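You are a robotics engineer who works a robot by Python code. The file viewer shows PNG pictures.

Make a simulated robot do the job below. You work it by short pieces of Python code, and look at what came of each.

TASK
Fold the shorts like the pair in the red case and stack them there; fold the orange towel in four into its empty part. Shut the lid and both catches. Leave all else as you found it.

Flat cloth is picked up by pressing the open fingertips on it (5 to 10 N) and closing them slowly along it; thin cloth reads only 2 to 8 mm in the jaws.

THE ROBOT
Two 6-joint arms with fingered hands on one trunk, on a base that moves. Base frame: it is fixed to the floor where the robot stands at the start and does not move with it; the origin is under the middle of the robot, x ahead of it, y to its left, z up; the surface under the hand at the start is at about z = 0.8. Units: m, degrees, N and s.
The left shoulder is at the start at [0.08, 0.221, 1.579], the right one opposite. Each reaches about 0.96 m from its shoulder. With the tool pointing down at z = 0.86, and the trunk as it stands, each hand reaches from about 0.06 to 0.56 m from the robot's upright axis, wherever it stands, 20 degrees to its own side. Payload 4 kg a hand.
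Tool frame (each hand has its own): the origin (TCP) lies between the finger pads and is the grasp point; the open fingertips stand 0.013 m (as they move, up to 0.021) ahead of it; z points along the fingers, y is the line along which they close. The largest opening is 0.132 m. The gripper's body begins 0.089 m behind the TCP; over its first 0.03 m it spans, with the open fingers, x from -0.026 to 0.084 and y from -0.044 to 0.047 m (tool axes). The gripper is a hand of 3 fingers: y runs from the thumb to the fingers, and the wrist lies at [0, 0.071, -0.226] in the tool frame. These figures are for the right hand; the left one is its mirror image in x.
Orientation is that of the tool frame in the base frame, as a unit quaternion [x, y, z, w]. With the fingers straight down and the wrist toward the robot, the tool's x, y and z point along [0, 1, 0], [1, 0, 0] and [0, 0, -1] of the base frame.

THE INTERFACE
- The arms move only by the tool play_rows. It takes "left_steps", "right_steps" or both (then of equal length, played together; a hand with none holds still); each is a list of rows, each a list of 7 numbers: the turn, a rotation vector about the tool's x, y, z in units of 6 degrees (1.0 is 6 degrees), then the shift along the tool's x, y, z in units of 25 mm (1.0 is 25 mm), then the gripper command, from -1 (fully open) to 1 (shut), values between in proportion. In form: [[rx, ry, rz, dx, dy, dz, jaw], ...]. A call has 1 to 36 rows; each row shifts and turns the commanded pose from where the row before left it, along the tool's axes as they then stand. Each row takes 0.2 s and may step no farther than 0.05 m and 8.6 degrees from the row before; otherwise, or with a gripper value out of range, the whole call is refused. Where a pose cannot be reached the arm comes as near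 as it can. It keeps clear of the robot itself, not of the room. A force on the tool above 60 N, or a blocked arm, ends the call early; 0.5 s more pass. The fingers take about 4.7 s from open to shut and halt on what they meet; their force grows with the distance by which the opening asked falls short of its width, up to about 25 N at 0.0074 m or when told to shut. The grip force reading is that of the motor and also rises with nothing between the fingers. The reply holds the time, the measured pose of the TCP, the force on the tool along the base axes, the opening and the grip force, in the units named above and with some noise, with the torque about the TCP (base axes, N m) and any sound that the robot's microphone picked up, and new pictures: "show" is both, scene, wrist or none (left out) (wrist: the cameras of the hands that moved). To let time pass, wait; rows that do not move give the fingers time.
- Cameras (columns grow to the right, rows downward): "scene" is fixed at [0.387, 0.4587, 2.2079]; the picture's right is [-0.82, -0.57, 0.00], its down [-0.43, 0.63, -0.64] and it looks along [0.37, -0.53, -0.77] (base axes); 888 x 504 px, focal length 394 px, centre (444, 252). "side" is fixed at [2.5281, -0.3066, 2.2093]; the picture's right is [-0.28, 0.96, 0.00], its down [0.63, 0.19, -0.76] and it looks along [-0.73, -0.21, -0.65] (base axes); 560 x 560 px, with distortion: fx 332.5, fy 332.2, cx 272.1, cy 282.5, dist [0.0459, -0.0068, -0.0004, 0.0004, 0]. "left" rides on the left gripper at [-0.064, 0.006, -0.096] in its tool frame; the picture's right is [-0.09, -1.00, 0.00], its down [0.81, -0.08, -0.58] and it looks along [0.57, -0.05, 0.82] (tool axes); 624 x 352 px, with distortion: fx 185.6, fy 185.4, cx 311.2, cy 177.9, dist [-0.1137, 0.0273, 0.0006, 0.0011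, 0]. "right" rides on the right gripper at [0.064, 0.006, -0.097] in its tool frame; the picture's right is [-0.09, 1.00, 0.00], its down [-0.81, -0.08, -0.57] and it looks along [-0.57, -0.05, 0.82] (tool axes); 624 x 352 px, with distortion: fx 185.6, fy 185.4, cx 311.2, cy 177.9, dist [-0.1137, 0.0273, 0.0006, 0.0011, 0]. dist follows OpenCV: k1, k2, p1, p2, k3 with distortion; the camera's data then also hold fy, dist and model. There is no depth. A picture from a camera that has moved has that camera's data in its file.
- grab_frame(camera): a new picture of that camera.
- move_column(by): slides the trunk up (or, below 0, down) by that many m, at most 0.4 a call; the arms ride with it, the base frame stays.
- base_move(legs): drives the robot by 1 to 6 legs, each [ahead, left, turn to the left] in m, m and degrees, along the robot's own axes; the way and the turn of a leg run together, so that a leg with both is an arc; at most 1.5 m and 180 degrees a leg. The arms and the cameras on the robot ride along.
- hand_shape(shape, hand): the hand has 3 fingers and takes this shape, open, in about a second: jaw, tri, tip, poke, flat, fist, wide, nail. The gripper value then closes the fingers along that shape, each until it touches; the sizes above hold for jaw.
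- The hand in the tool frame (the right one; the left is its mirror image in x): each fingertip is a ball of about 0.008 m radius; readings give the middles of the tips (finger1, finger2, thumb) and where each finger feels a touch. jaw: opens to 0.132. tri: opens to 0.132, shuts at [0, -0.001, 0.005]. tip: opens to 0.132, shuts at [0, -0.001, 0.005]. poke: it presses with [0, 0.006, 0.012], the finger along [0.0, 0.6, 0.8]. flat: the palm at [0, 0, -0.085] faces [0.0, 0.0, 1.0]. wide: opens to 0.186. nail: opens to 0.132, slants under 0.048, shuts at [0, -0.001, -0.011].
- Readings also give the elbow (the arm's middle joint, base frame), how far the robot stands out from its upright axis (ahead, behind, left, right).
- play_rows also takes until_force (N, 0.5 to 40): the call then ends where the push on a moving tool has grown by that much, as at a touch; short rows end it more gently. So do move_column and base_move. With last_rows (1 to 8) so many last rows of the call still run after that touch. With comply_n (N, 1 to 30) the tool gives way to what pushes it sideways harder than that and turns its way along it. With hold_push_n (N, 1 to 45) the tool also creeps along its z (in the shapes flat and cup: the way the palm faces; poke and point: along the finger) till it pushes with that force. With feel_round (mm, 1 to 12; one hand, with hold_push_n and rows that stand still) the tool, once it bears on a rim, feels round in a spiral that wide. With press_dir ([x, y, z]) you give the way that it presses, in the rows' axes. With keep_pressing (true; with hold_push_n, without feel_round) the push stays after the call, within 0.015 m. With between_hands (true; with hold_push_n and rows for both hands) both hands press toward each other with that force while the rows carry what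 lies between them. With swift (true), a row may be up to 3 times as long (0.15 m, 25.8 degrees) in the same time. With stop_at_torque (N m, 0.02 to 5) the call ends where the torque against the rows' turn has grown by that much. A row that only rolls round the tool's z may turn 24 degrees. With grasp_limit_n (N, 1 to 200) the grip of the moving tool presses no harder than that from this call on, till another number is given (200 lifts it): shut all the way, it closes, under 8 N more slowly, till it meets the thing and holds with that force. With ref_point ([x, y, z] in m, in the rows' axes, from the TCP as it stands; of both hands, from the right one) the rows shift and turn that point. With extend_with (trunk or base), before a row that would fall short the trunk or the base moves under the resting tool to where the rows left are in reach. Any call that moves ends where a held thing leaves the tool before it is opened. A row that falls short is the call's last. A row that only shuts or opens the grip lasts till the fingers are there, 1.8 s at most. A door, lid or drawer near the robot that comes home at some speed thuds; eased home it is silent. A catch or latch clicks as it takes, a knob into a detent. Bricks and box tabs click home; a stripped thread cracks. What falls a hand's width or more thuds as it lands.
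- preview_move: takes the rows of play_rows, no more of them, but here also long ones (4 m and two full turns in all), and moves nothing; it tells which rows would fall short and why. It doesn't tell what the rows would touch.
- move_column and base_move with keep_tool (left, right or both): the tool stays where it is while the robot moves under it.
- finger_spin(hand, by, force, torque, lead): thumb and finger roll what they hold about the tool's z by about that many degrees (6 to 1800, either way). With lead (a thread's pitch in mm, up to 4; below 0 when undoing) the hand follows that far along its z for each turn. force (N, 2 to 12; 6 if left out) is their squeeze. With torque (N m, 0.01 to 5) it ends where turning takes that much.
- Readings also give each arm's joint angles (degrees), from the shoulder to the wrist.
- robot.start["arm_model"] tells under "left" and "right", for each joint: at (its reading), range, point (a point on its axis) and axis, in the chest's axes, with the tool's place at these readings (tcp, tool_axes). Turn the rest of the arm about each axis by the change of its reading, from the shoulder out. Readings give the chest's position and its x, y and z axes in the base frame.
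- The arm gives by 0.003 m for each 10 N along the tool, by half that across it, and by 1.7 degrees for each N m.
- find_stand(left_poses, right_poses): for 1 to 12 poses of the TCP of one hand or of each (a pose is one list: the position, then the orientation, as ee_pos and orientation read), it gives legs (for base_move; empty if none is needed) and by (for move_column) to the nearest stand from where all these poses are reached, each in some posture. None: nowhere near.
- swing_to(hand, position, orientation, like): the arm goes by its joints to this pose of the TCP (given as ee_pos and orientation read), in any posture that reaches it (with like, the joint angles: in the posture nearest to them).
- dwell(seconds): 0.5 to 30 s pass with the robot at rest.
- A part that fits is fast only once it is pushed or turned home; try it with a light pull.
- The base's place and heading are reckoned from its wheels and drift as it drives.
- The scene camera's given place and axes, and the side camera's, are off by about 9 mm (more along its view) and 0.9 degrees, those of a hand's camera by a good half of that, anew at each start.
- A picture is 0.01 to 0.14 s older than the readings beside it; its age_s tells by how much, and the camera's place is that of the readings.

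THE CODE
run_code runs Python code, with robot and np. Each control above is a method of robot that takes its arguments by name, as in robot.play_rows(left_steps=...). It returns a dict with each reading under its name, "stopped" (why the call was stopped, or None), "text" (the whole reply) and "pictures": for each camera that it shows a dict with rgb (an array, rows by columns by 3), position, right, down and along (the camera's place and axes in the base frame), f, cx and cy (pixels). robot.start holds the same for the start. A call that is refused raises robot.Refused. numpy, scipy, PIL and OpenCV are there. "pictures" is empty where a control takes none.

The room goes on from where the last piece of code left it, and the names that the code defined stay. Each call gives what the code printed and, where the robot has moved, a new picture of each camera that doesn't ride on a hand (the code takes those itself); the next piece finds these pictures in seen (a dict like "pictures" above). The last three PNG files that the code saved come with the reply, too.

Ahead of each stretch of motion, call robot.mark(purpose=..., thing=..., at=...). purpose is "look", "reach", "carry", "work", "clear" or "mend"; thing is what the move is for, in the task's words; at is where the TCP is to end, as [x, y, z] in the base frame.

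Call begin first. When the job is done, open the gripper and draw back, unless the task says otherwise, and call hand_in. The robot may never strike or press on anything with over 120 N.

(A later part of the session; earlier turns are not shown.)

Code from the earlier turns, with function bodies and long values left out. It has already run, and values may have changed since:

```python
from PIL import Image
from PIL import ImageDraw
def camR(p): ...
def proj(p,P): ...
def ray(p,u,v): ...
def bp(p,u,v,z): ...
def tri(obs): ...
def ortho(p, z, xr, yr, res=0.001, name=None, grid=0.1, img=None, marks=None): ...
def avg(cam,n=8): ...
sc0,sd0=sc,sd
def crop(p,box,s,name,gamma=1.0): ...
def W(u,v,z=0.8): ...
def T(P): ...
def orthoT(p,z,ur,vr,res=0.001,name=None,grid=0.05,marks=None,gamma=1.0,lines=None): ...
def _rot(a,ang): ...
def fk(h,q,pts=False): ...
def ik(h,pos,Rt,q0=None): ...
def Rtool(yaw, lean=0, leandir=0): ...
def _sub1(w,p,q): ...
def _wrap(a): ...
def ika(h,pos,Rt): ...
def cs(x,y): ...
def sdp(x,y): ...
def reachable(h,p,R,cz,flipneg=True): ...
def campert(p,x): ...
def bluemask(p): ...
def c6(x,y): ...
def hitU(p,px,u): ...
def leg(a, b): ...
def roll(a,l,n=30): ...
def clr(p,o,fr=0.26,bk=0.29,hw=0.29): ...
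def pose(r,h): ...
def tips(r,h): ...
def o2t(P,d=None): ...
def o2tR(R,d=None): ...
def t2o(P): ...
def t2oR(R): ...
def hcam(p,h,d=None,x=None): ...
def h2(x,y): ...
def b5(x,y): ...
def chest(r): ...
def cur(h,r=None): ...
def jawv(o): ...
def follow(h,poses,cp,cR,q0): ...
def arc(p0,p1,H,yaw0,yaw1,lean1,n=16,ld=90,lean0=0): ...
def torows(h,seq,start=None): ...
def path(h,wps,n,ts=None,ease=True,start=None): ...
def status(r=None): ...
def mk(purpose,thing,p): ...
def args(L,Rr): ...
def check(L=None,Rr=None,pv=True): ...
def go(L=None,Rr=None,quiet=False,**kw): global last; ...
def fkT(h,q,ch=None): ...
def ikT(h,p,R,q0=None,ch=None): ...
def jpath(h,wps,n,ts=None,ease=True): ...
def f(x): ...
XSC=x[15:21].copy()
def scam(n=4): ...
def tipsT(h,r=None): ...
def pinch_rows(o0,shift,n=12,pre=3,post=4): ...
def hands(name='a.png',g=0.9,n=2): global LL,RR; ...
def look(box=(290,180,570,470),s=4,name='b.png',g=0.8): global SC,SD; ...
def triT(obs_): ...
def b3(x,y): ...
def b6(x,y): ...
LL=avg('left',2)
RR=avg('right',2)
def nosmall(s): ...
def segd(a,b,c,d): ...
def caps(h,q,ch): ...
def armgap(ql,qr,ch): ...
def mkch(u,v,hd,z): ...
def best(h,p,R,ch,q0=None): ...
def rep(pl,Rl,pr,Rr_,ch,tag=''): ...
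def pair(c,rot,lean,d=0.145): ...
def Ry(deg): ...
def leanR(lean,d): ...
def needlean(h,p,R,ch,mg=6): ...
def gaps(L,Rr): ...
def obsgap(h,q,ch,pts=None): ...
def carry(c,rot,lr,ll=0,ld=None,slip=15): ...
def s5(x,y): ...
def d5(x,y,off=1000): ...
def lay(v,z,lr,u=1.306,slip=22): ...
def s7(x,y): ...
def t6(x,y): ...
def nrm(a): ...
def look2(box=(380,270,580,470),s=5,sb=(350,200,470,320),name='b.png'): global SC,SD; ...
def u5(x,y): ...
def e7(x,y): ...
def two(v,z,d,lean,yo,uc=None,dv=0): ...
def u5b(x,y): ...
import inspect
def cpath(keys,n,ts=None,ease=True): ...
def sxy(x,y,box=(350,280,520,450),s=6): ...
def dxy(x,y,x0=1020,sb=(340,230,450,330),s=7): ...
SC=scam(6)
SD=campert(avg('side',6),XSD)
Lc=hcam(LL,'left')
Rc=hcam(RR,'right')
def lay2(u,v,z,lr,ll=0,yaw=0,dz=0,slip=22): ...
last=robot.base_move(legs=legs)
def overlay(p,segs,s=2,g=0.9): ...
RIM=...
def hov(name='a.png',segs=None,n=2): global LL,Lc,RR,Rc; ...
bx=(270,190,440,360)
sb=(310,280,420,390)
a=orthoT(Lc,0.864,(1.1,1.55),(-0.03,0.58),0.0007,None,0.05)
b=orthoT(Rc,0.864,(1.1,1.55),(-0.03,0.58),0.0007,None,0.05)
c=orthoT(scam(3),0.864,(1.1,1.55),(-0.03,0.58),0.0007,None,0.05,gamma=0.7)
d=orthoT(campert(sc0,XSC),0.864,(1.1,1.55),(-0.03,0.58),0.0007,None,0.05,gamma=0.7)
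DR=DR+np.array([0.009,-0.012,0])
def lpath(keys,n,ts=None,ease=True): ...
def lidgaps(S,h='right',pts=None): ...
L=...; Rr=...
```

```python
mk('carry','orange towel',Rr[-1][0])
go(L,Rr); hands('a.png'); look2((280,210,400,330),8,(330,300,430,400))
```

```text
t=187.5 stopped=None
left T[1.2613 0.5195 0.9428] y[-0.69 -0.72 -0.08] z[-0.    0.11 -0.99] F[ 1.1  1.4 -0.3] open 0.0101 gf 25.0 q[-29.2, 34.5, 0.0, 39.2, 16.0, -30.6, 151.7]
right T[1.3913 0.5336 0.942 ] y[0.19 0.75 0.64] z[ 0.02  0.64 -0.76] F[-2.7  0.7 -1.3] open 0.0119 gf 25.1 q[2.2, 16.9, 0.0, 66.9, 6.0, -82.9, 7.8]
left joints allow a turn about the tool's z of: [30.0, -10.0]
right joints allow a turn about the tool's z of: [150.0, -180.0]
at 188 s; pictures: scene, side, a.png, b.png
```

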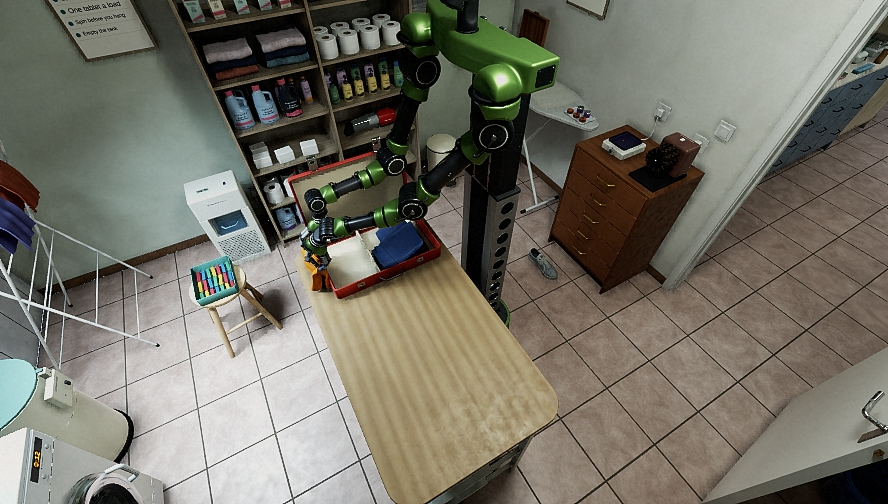

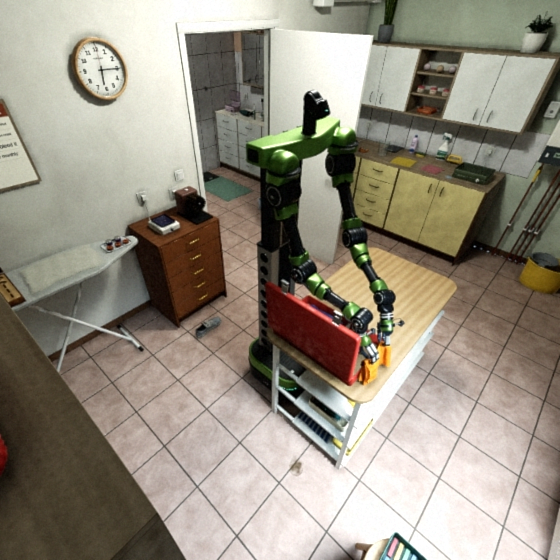

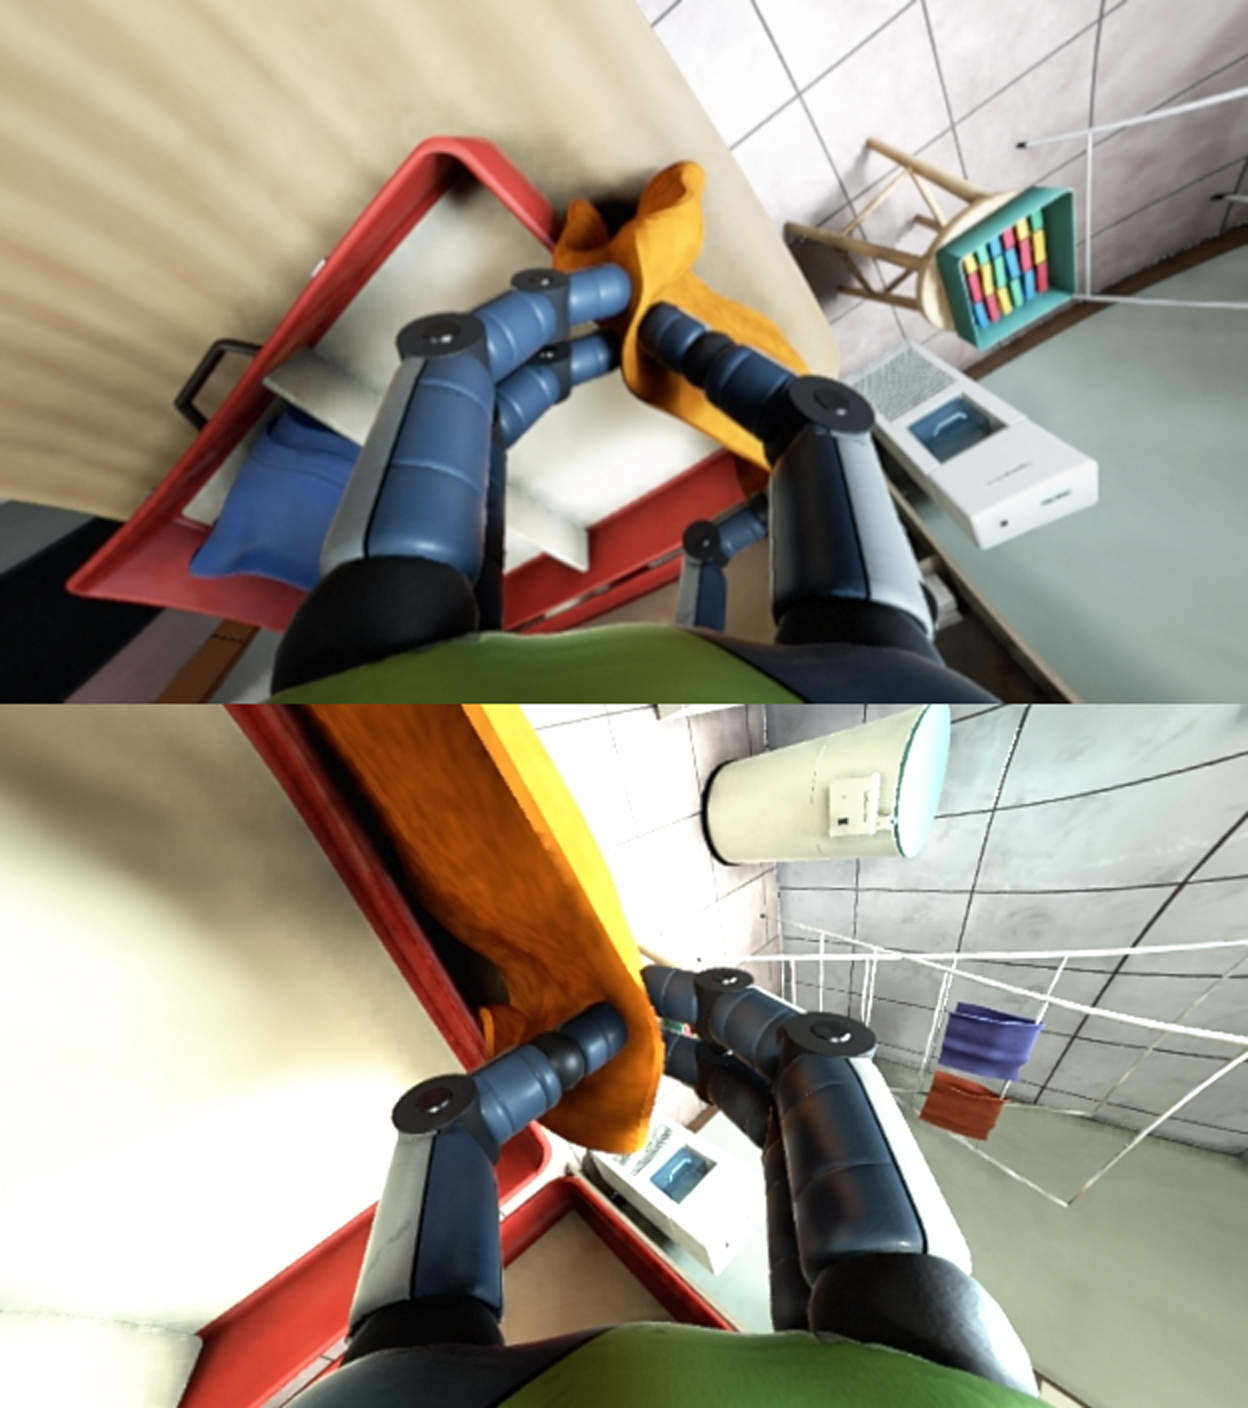

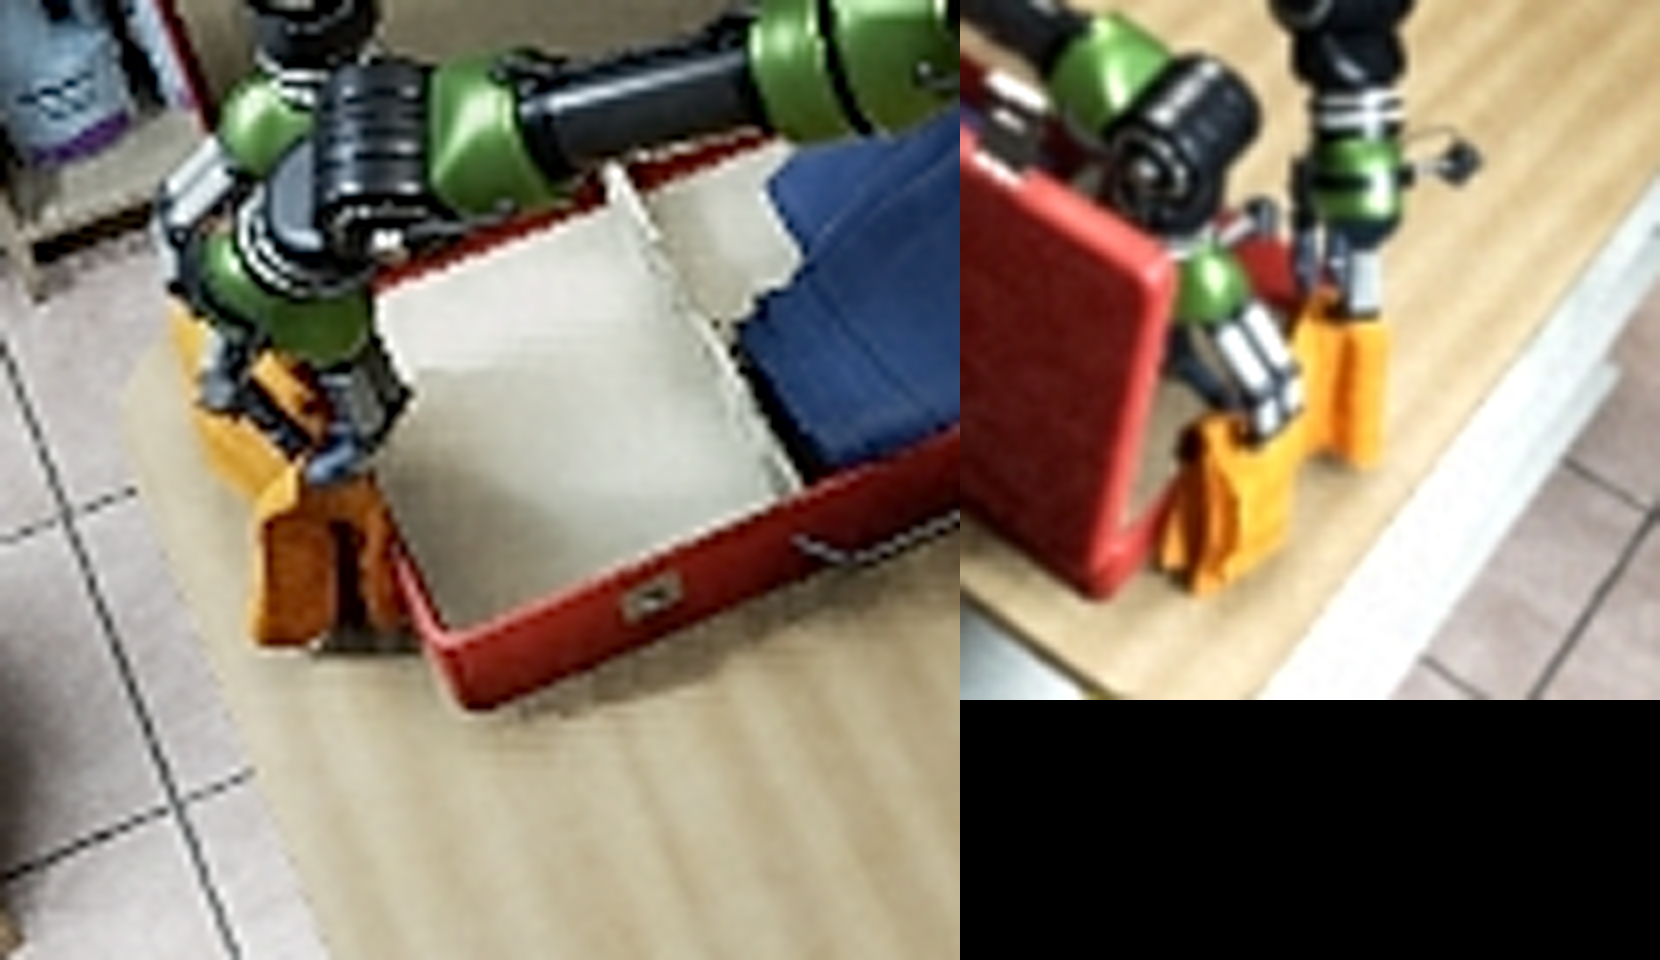

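```python
D=0.130
L,Rr=lpath([(1.324,0.495,0.926,35,4,3),(1.320,0.44,0.892,23,0,0)],11)
check(L,Rr); print(gaps(L,Rr)); print(lidgaps(Rr))
mk('carry','orange towel',Rr[-1][0])
go(L,Rr); hands('a.png'); look2((280,210,400,330),8,(330,300,430,400))
```

```text
left margin [22, 22, 22, 23, 23, 23, 23, 23, 23, 23, 24] maxstep mm 11 deg 0.8 dq 1.0 qend [-31.  27.   0.  44.  21. -34. 148.]
right margin [32, 31, 30, 28, 27, 25, 24, 23, 22, 21, 20] maxstep mm 12 deg 2.2 dq 2.0 qend [  3.  14.   0.  65.  10. -95.  14.]
every row is in reach
[20, 19, 19, 19, 18, 18, 17, 16, 16, 16, 16]
[32, 32, 31, 30, 30, 29, 28, 27, 27, 26, 25]
t=190.6 stopped=None
left T[1.2554 0.4408 0.8919] y[-0.73 -0.69 -0.  ] z[ 0.  0. -1.] F[0.3 0.8 0.2] open 0.0101 gf 25.0 q[-31.0, 25.9, 0.0, 45.6, 19.9, -34.1, 149.8]
right T[1.3854 0.4388 0.8923] y[0.3  0.88 0.37] z[ 0.01  0.39 -0.92] F[-0.8  1.  -1.2] open 0.0115 gf 24.9 q[2.7, 13.7, 0.0, 65.8, 10.3, -95.2, 14.0]
left joints allow a turn about the tool's z of: [40.0, -10.0]
right joints allow a turn about the tool's z of: [140.0, -190.0]
at 192 s; pictures: scene, side, a.png, b.png
```

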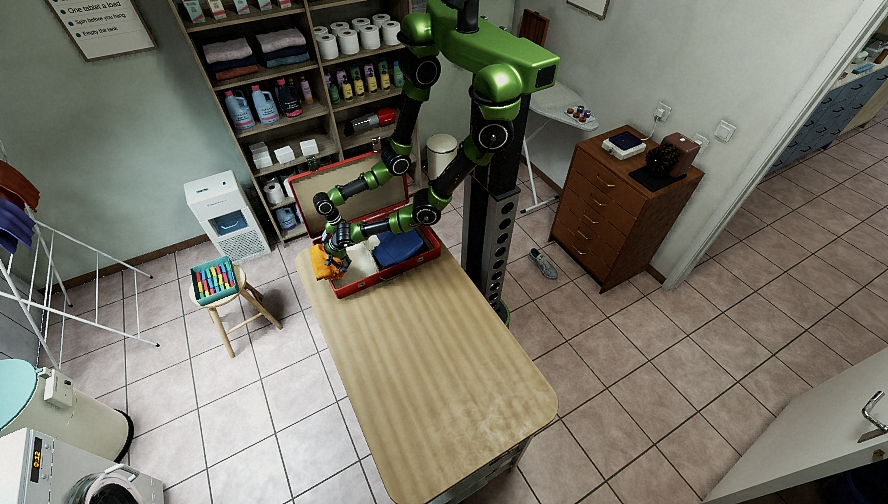

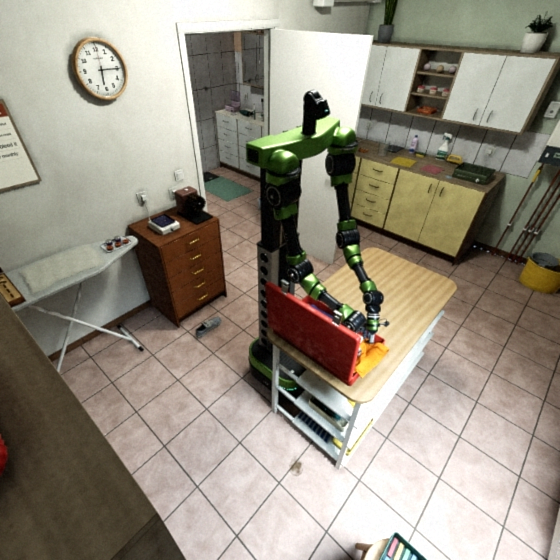

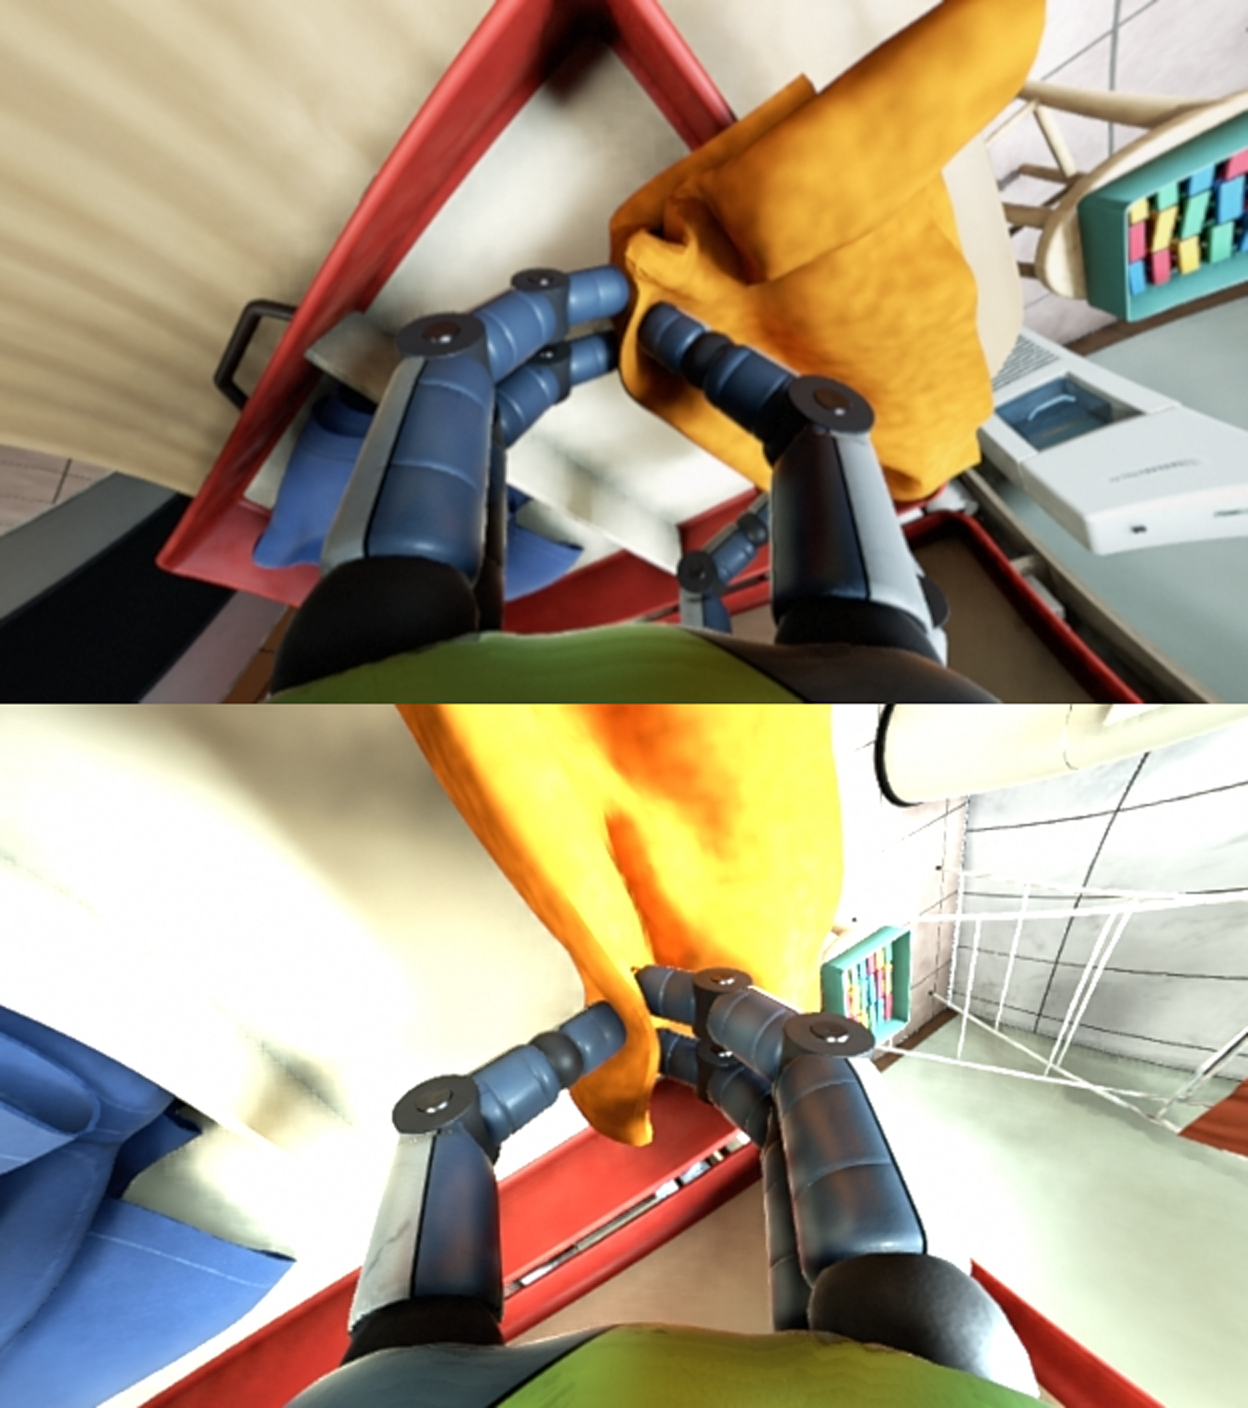

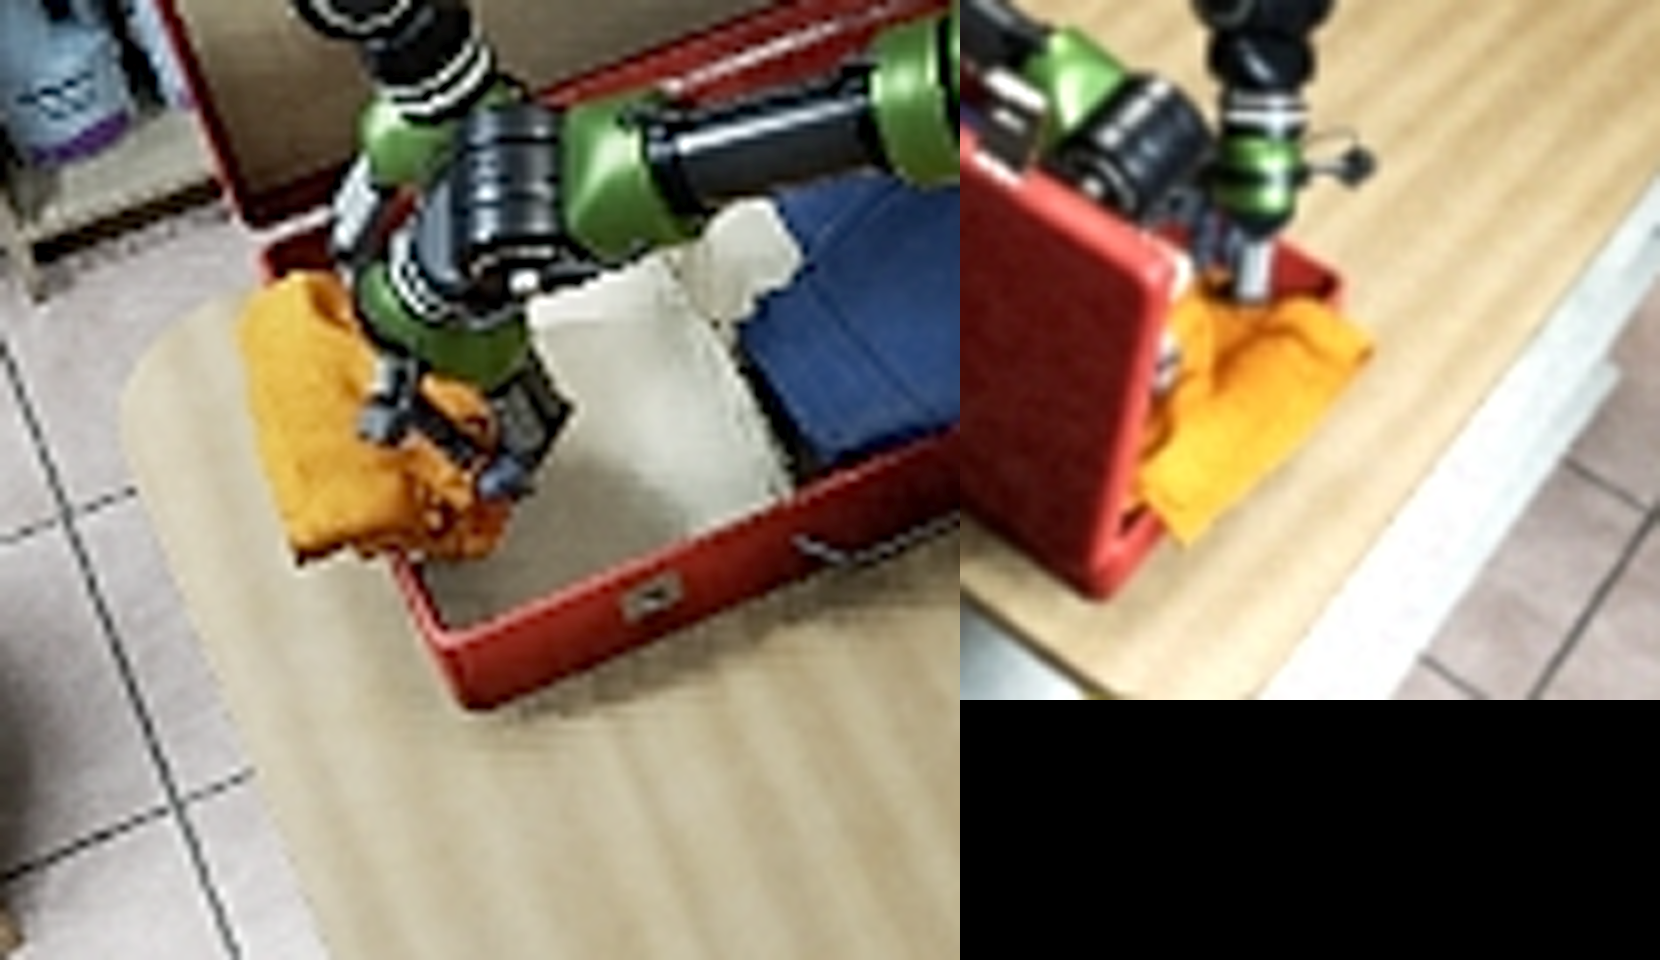

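```python
L,Rr=lpath([(1.322,0.395,0.866,13,0,0),(1.322,0.358,0.838,5,0,0)],10)
check(L,Rr); print(gaps(L,Rr)); print(lidgaps(Rr))
```

```text
left margin [22, 22, 21, 21, 20, 19, 19, 18, 18, 17] maxstep mm 12 deg 0.1 dq 1.0 qend [-36.  17.   0.  49.  18. -28. 155.]
right margin [19, 18, 17, 16, 15, 15, 14, 14, 14, 14] maxstep mm 12 deg 2.4 dq 2.0 qend [   3.   17.    0.   50.   11. -101.   15.]
every row is in reach
[15, 14, 13, 11, 10, 9, 8, 8, 8, 8]
[24, 23, 22, 20, 19, 18, 16, 15, 15, 14]
at 196 s; pictures: scene, side
```

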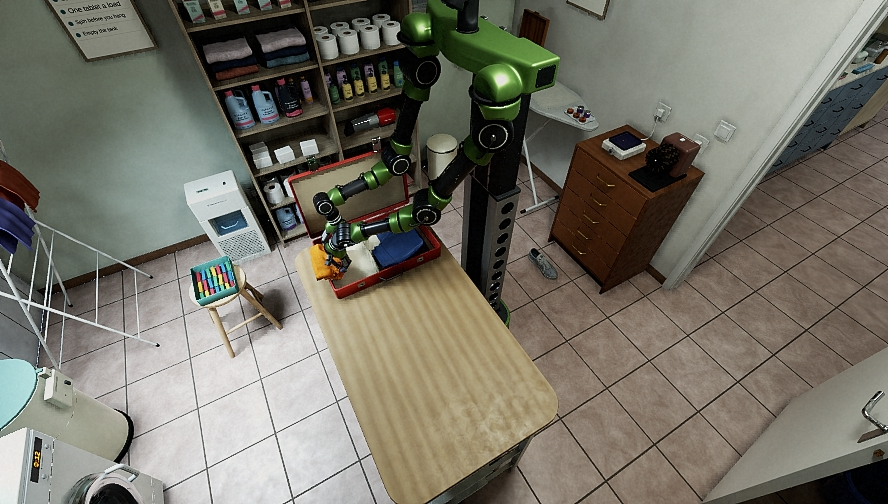

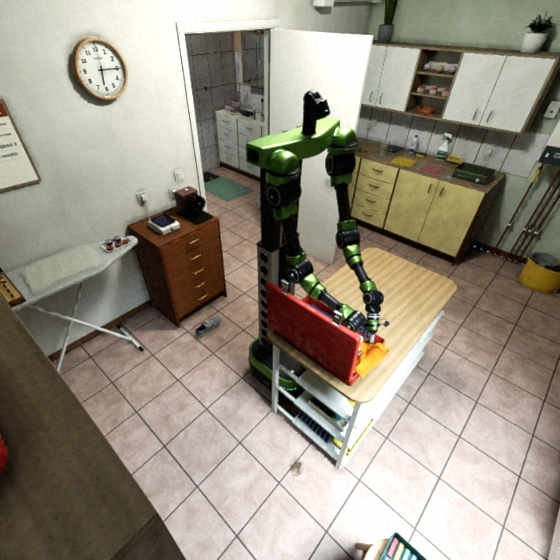

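```python
L,Rr=lpath([(1.320,0.395,0.867,15,0,0),(1.320,0.358,0.840,8,0,0)],10)
mk('carry','orange towel',Rr[-1][0])
go(L,Rr); hands('a.png'); look2((300,200,420,320),8,(330,300,430,400))
```

```text
t=198.0 stopped=None
left T[1.2545 0.359  0.8412] y[-0.73 -0.68  0.  ] z[-0. -0. -1.] F[1.2 1.1 2.5] open 0.0101 gf 24.5 q[-36.0, 16.3, 0.0, 51.2, 16.7, -29.3, 155.3]
right T[1.3848 0.3575 0.8408] y[0.31 0.94 0.13] z[ 0.01  0.14 -0.99] F[-0.8  0.6  1.1] open 0.0115 gf 24.8 q[3.0, 13.9, 0.0, 56.0, 10.6, -100.3, 15.0]
left joints allow a turn about the tool's z of: [60.0, 0.0]
right joints allow a turn about the tool's z of: [150.0, -190.0]
at 200 s; pictures: scene, side, a.png, b.png
```

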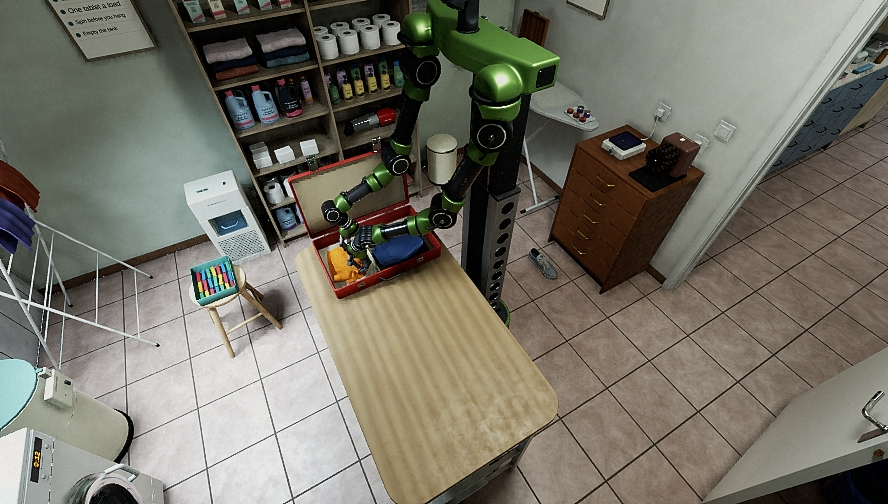

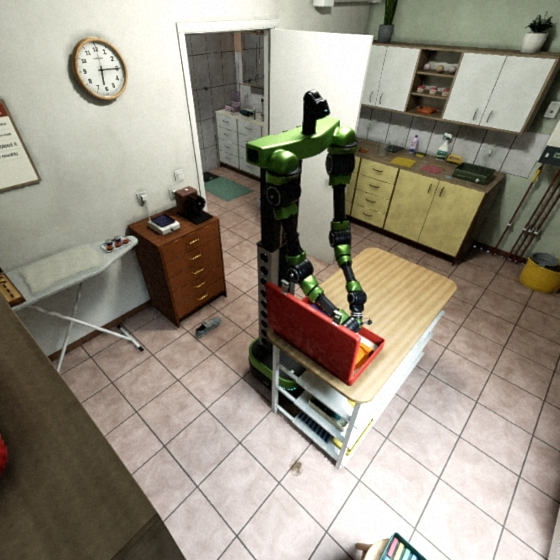

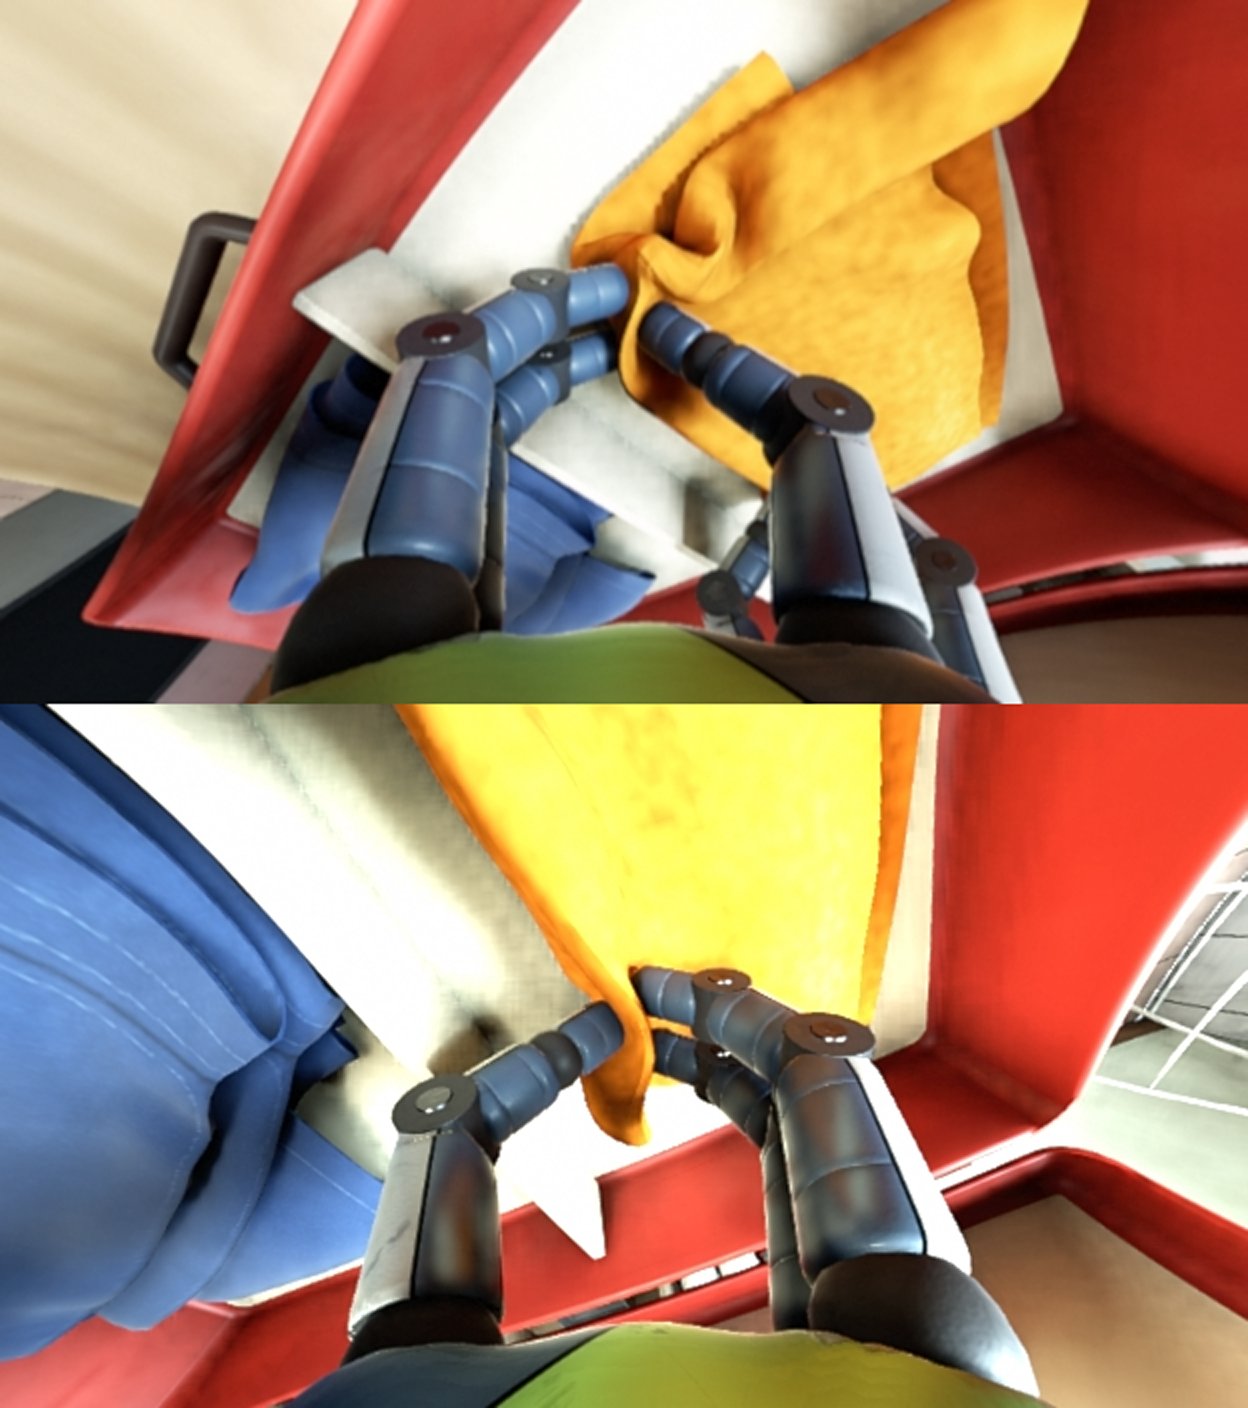

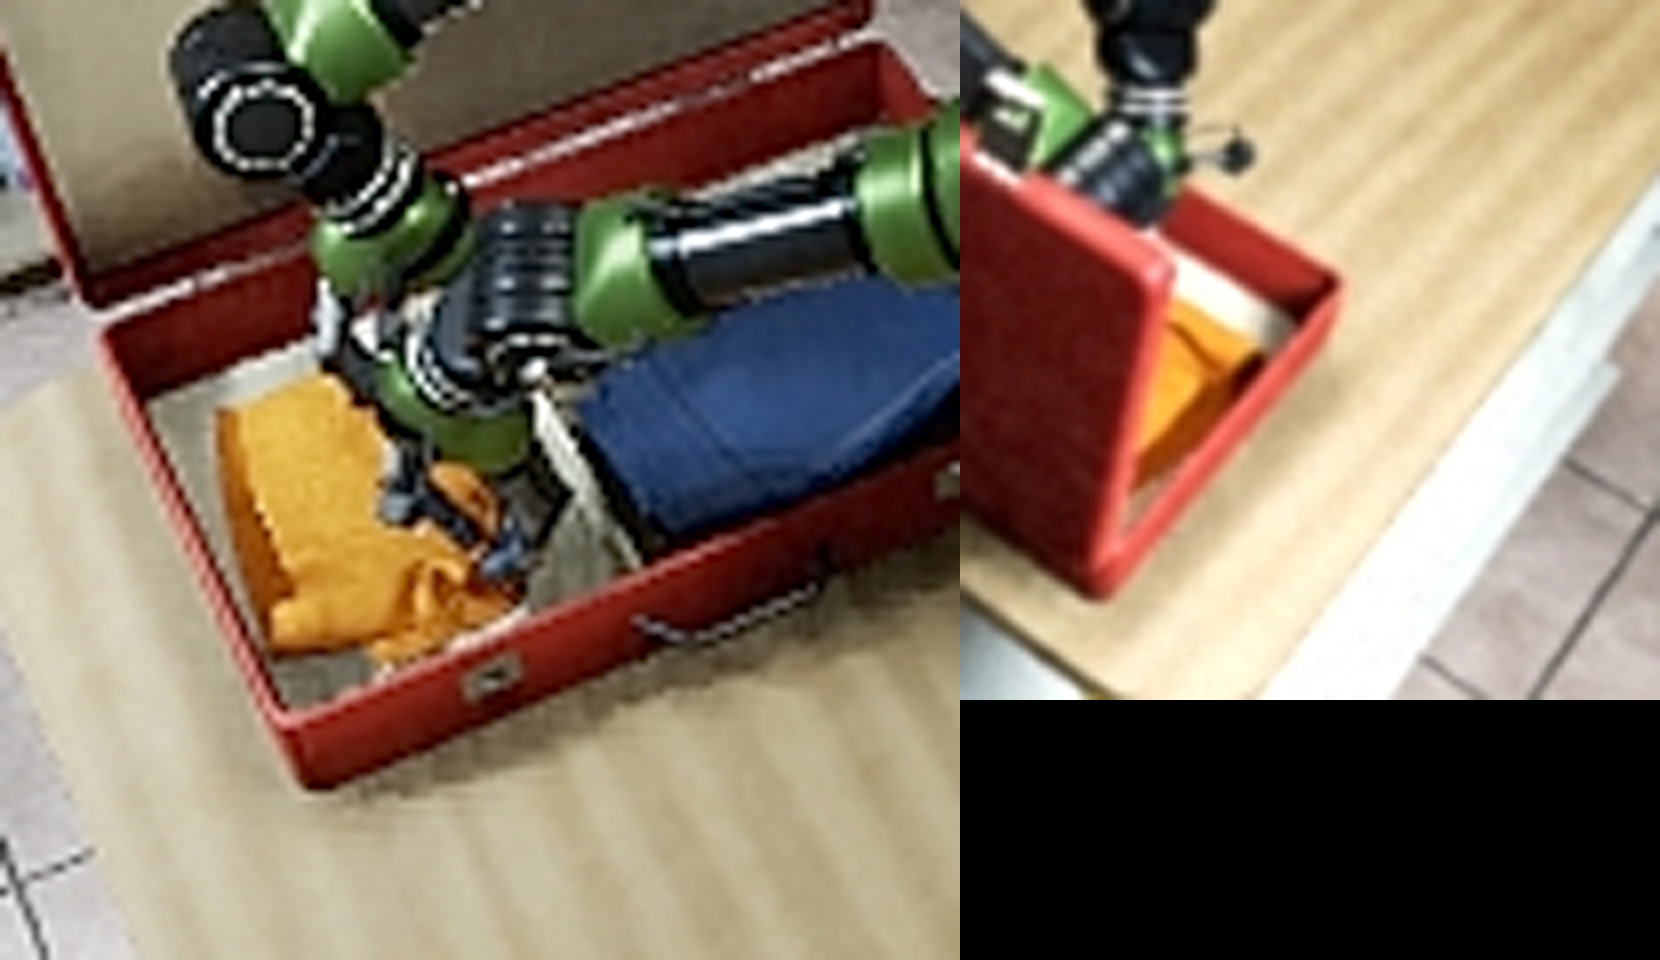

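```python
Lc=hcam(LL,'left'); Rc=hcam(RR,'right')
a=orthoT(Lc,0.815,(1.15,1.5),(0.27,0.53),0.0005,None,0.05)
b=orthoT(Rc,0.815,(1.15,1.5),(0.27,0.53),0.0005,None,0.05,gamma=1.6)
c=orthoT(scam(4),0.815,(1.15,1.5),(0.27,0.53),0.0005,None,0.05,gamma=0.8)
Image.fromarray(np.hstack([a,b,c])).save('b.png')
bx=(300,200,420,320)
print('top corner',triT([(SC,*sxy(272,650,bx,8)),(SD,*dxy(1262,356,960,(330,300,430,400)))]))
print('bottom corner',T(bp(Lc,*h2(765,52),0.812)))
```

```text
top corner (array([1.2539, 0.4874, 0.8307]), array([0.0017, 0.0017]))
bottom corner [1.22338135 0.43781782 0.812     ]
at 203 s; pictures: b.png
```

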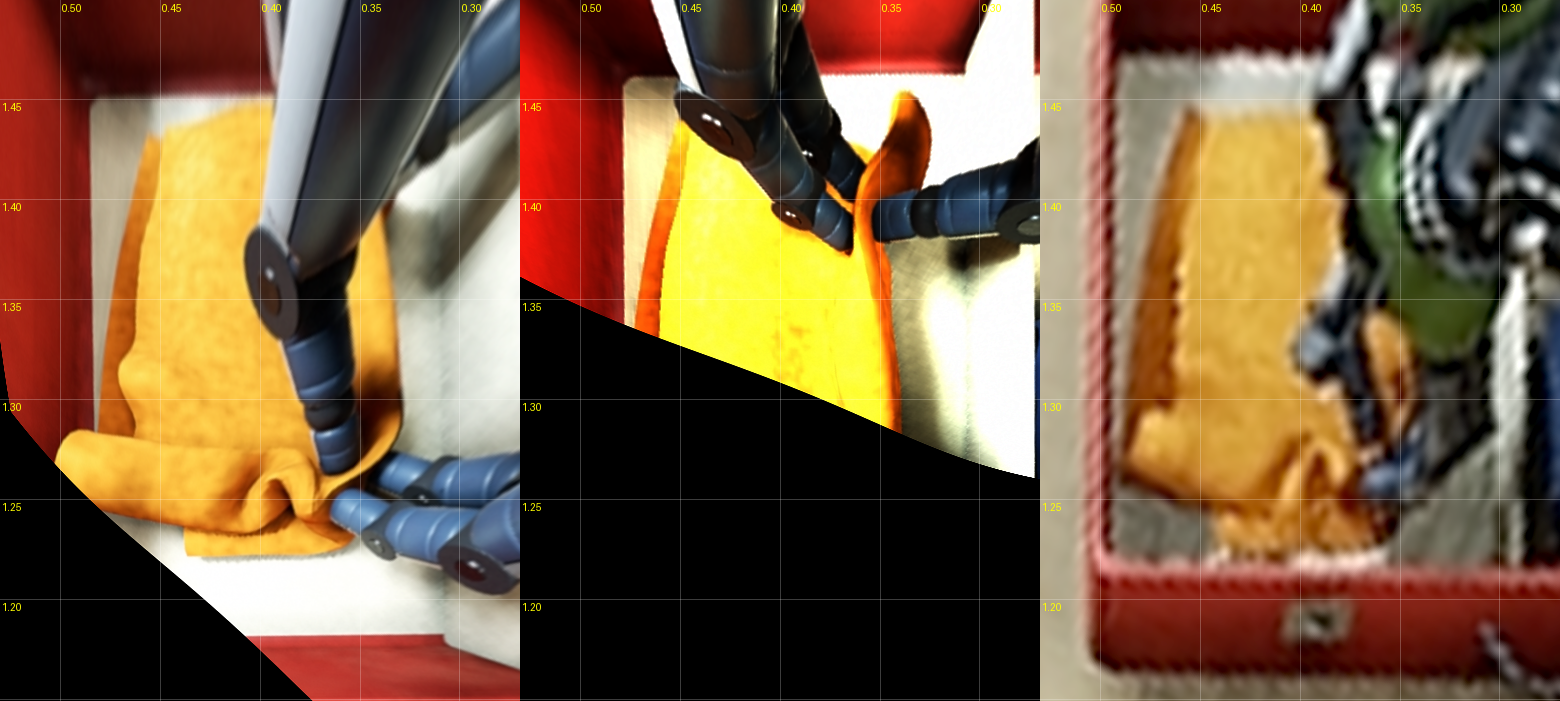

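```python
pl,Rl=cur('left'); pr,Rr0=cur('right')
L=nosmall(path('left',[(pl+[0,0,0.002],Rl,0.016),(pl+[-0.001,0,0.012],Rl,0.036),(pl+[-0.006,0.002,0.045],Rtool(219),0.045),((1.225,0.385,0.935),Rtool(203),0.045)],16,ts=[0.12,0.42,0.68,1],ease=False))
Rr=nosmall(path('right',[(pr+[0,0.002,0.002],Rr0,0.016),(pr+[0,0.004,0.014],Rr0,0.036),(pr+[0,0.006,0.047],leanR(14,88)@Rtool(72),0.045),((1.38,0.385,0.94),leanR(28,88)@Rtool(72),0.045)],16,ts=[0.12,0.42,0.68,1],ease=False))
check(L,Rr); print(gaps(L,Rr)); print(lidgaps(Rr)); print([round(o,3) for p,R,o in L])
```

```text
left margin [17, 17, 17, 17, 16, 16, 16, 18, 19, 20, 21, 26, 31, 35, 39, 43] maxstep mm 14 deg 3.1 dq 5.0 qend [-28.  14.   0.  71.  30. -56. 129.]
right margin [15, 15, 14, 14, 13, 13, 12, 12, 11, 10, 10, 11, 12, 12, 13, 15] maxstep mm 13 deg 2.7 dq 4.0 qend [   2.    0.    0.   90.   11. -100.   16.]
every row is in reach
[7, 7, 7, 7, 7, 8, 8, 9, 10, 12, 14, 16, 19, 23, 28, 34]
[18, 18, 18, 18, 18, 19, 19, 20, 21, 23, 24, 26, 28, 32, 33, 36]
[0, np.float64(0.016), np.float64(0.02), np.float64(0.025), np.float64(0.029), np.float64(0.033), np.float64(0.037), np.float64(0.039), np.float64(0.041), np.float64(0.043), np.float64(0.045), np.float64(0.045), np.float64(0.045), np.float64(0.045), np.float64(0.045), np.float64(0.045)]
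at 206 s; pictures: scene, side
```

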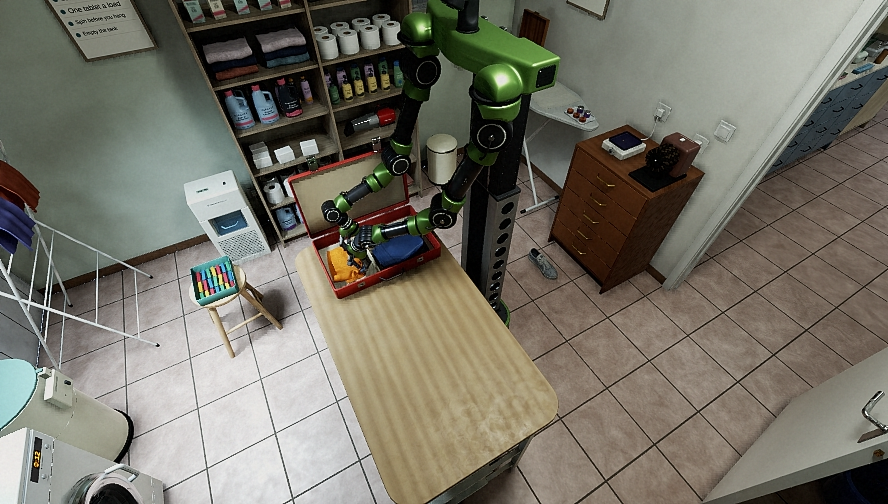

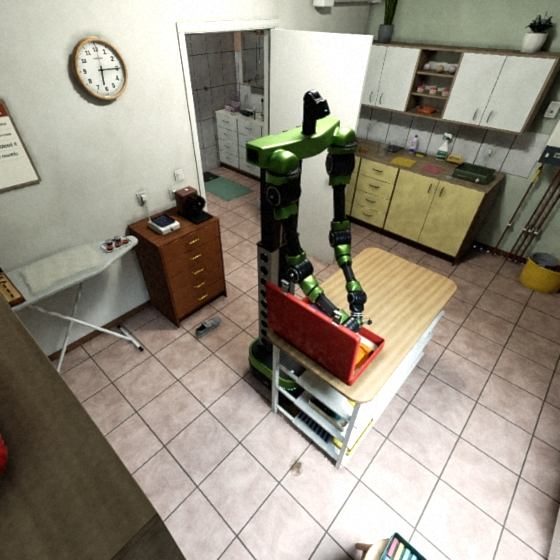

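```python
L[0]=(L[0][0],L[0][1],0.015);Rr[0]=(Rr[0][0],Rr[0][1],0.015);L[1]=(L[1][0],L[1][1],0.019);Rr[1]=(Rr[1][0],Rr[1][1],0.019)
mk('clear','orange towel',Rr[-1][0])
go(L,Rr); hands('a.png'); look2((300,200,420,320),8,(330,300,430,400))
Lc=hcam(LL,'left'); Rc=hcam(RR,'right')
a=orthoT(Lc,0.82,(1.15,1.5),(0.27,0.53),0.0005,None,0.05)
b=orthoT(Rc,0.82,(1.15,1.5),(0.27,0.53),0.0005,None,0.05,gamma=1.6)
c=orthoT(SC,0.82,(1.15,1.5),(0.27,0.53),0.0005,None,0.05,gamma=0.8)
Image.fromarray(np.hstack([a,b,c])).save('c.png')
```

```text
t=210.9 stopped=None
left T[1.2245 0.3855 0.9335] y[-0.92 -0.39 -0.  ] z[ 0. -0. -1.] F[-0.2  0.2  0.6] open 0.0437 gf 0.0 q[-28.1, 13.4, 0.0, 71.6, 30.2, -56.4, 129.0]
right T[1.3804 0.3843 0.9396] y[0.31 0.84 0.45] z[ 0.02  0.47 -0.88] F[-0.   1.2 -1.4] open 0.0437 gf 0.0 q[2.1, -0.1, 0.0, 90.3, 10.6, -100.6, 16.0]
left joints allow a turn about the tool's z of: [120.0, -30.0]
right joints allow a turn about the tool's z of: [140.0, -190.0]
at 211 s; pictures: scene, side, a.png, b.png, c.png
```

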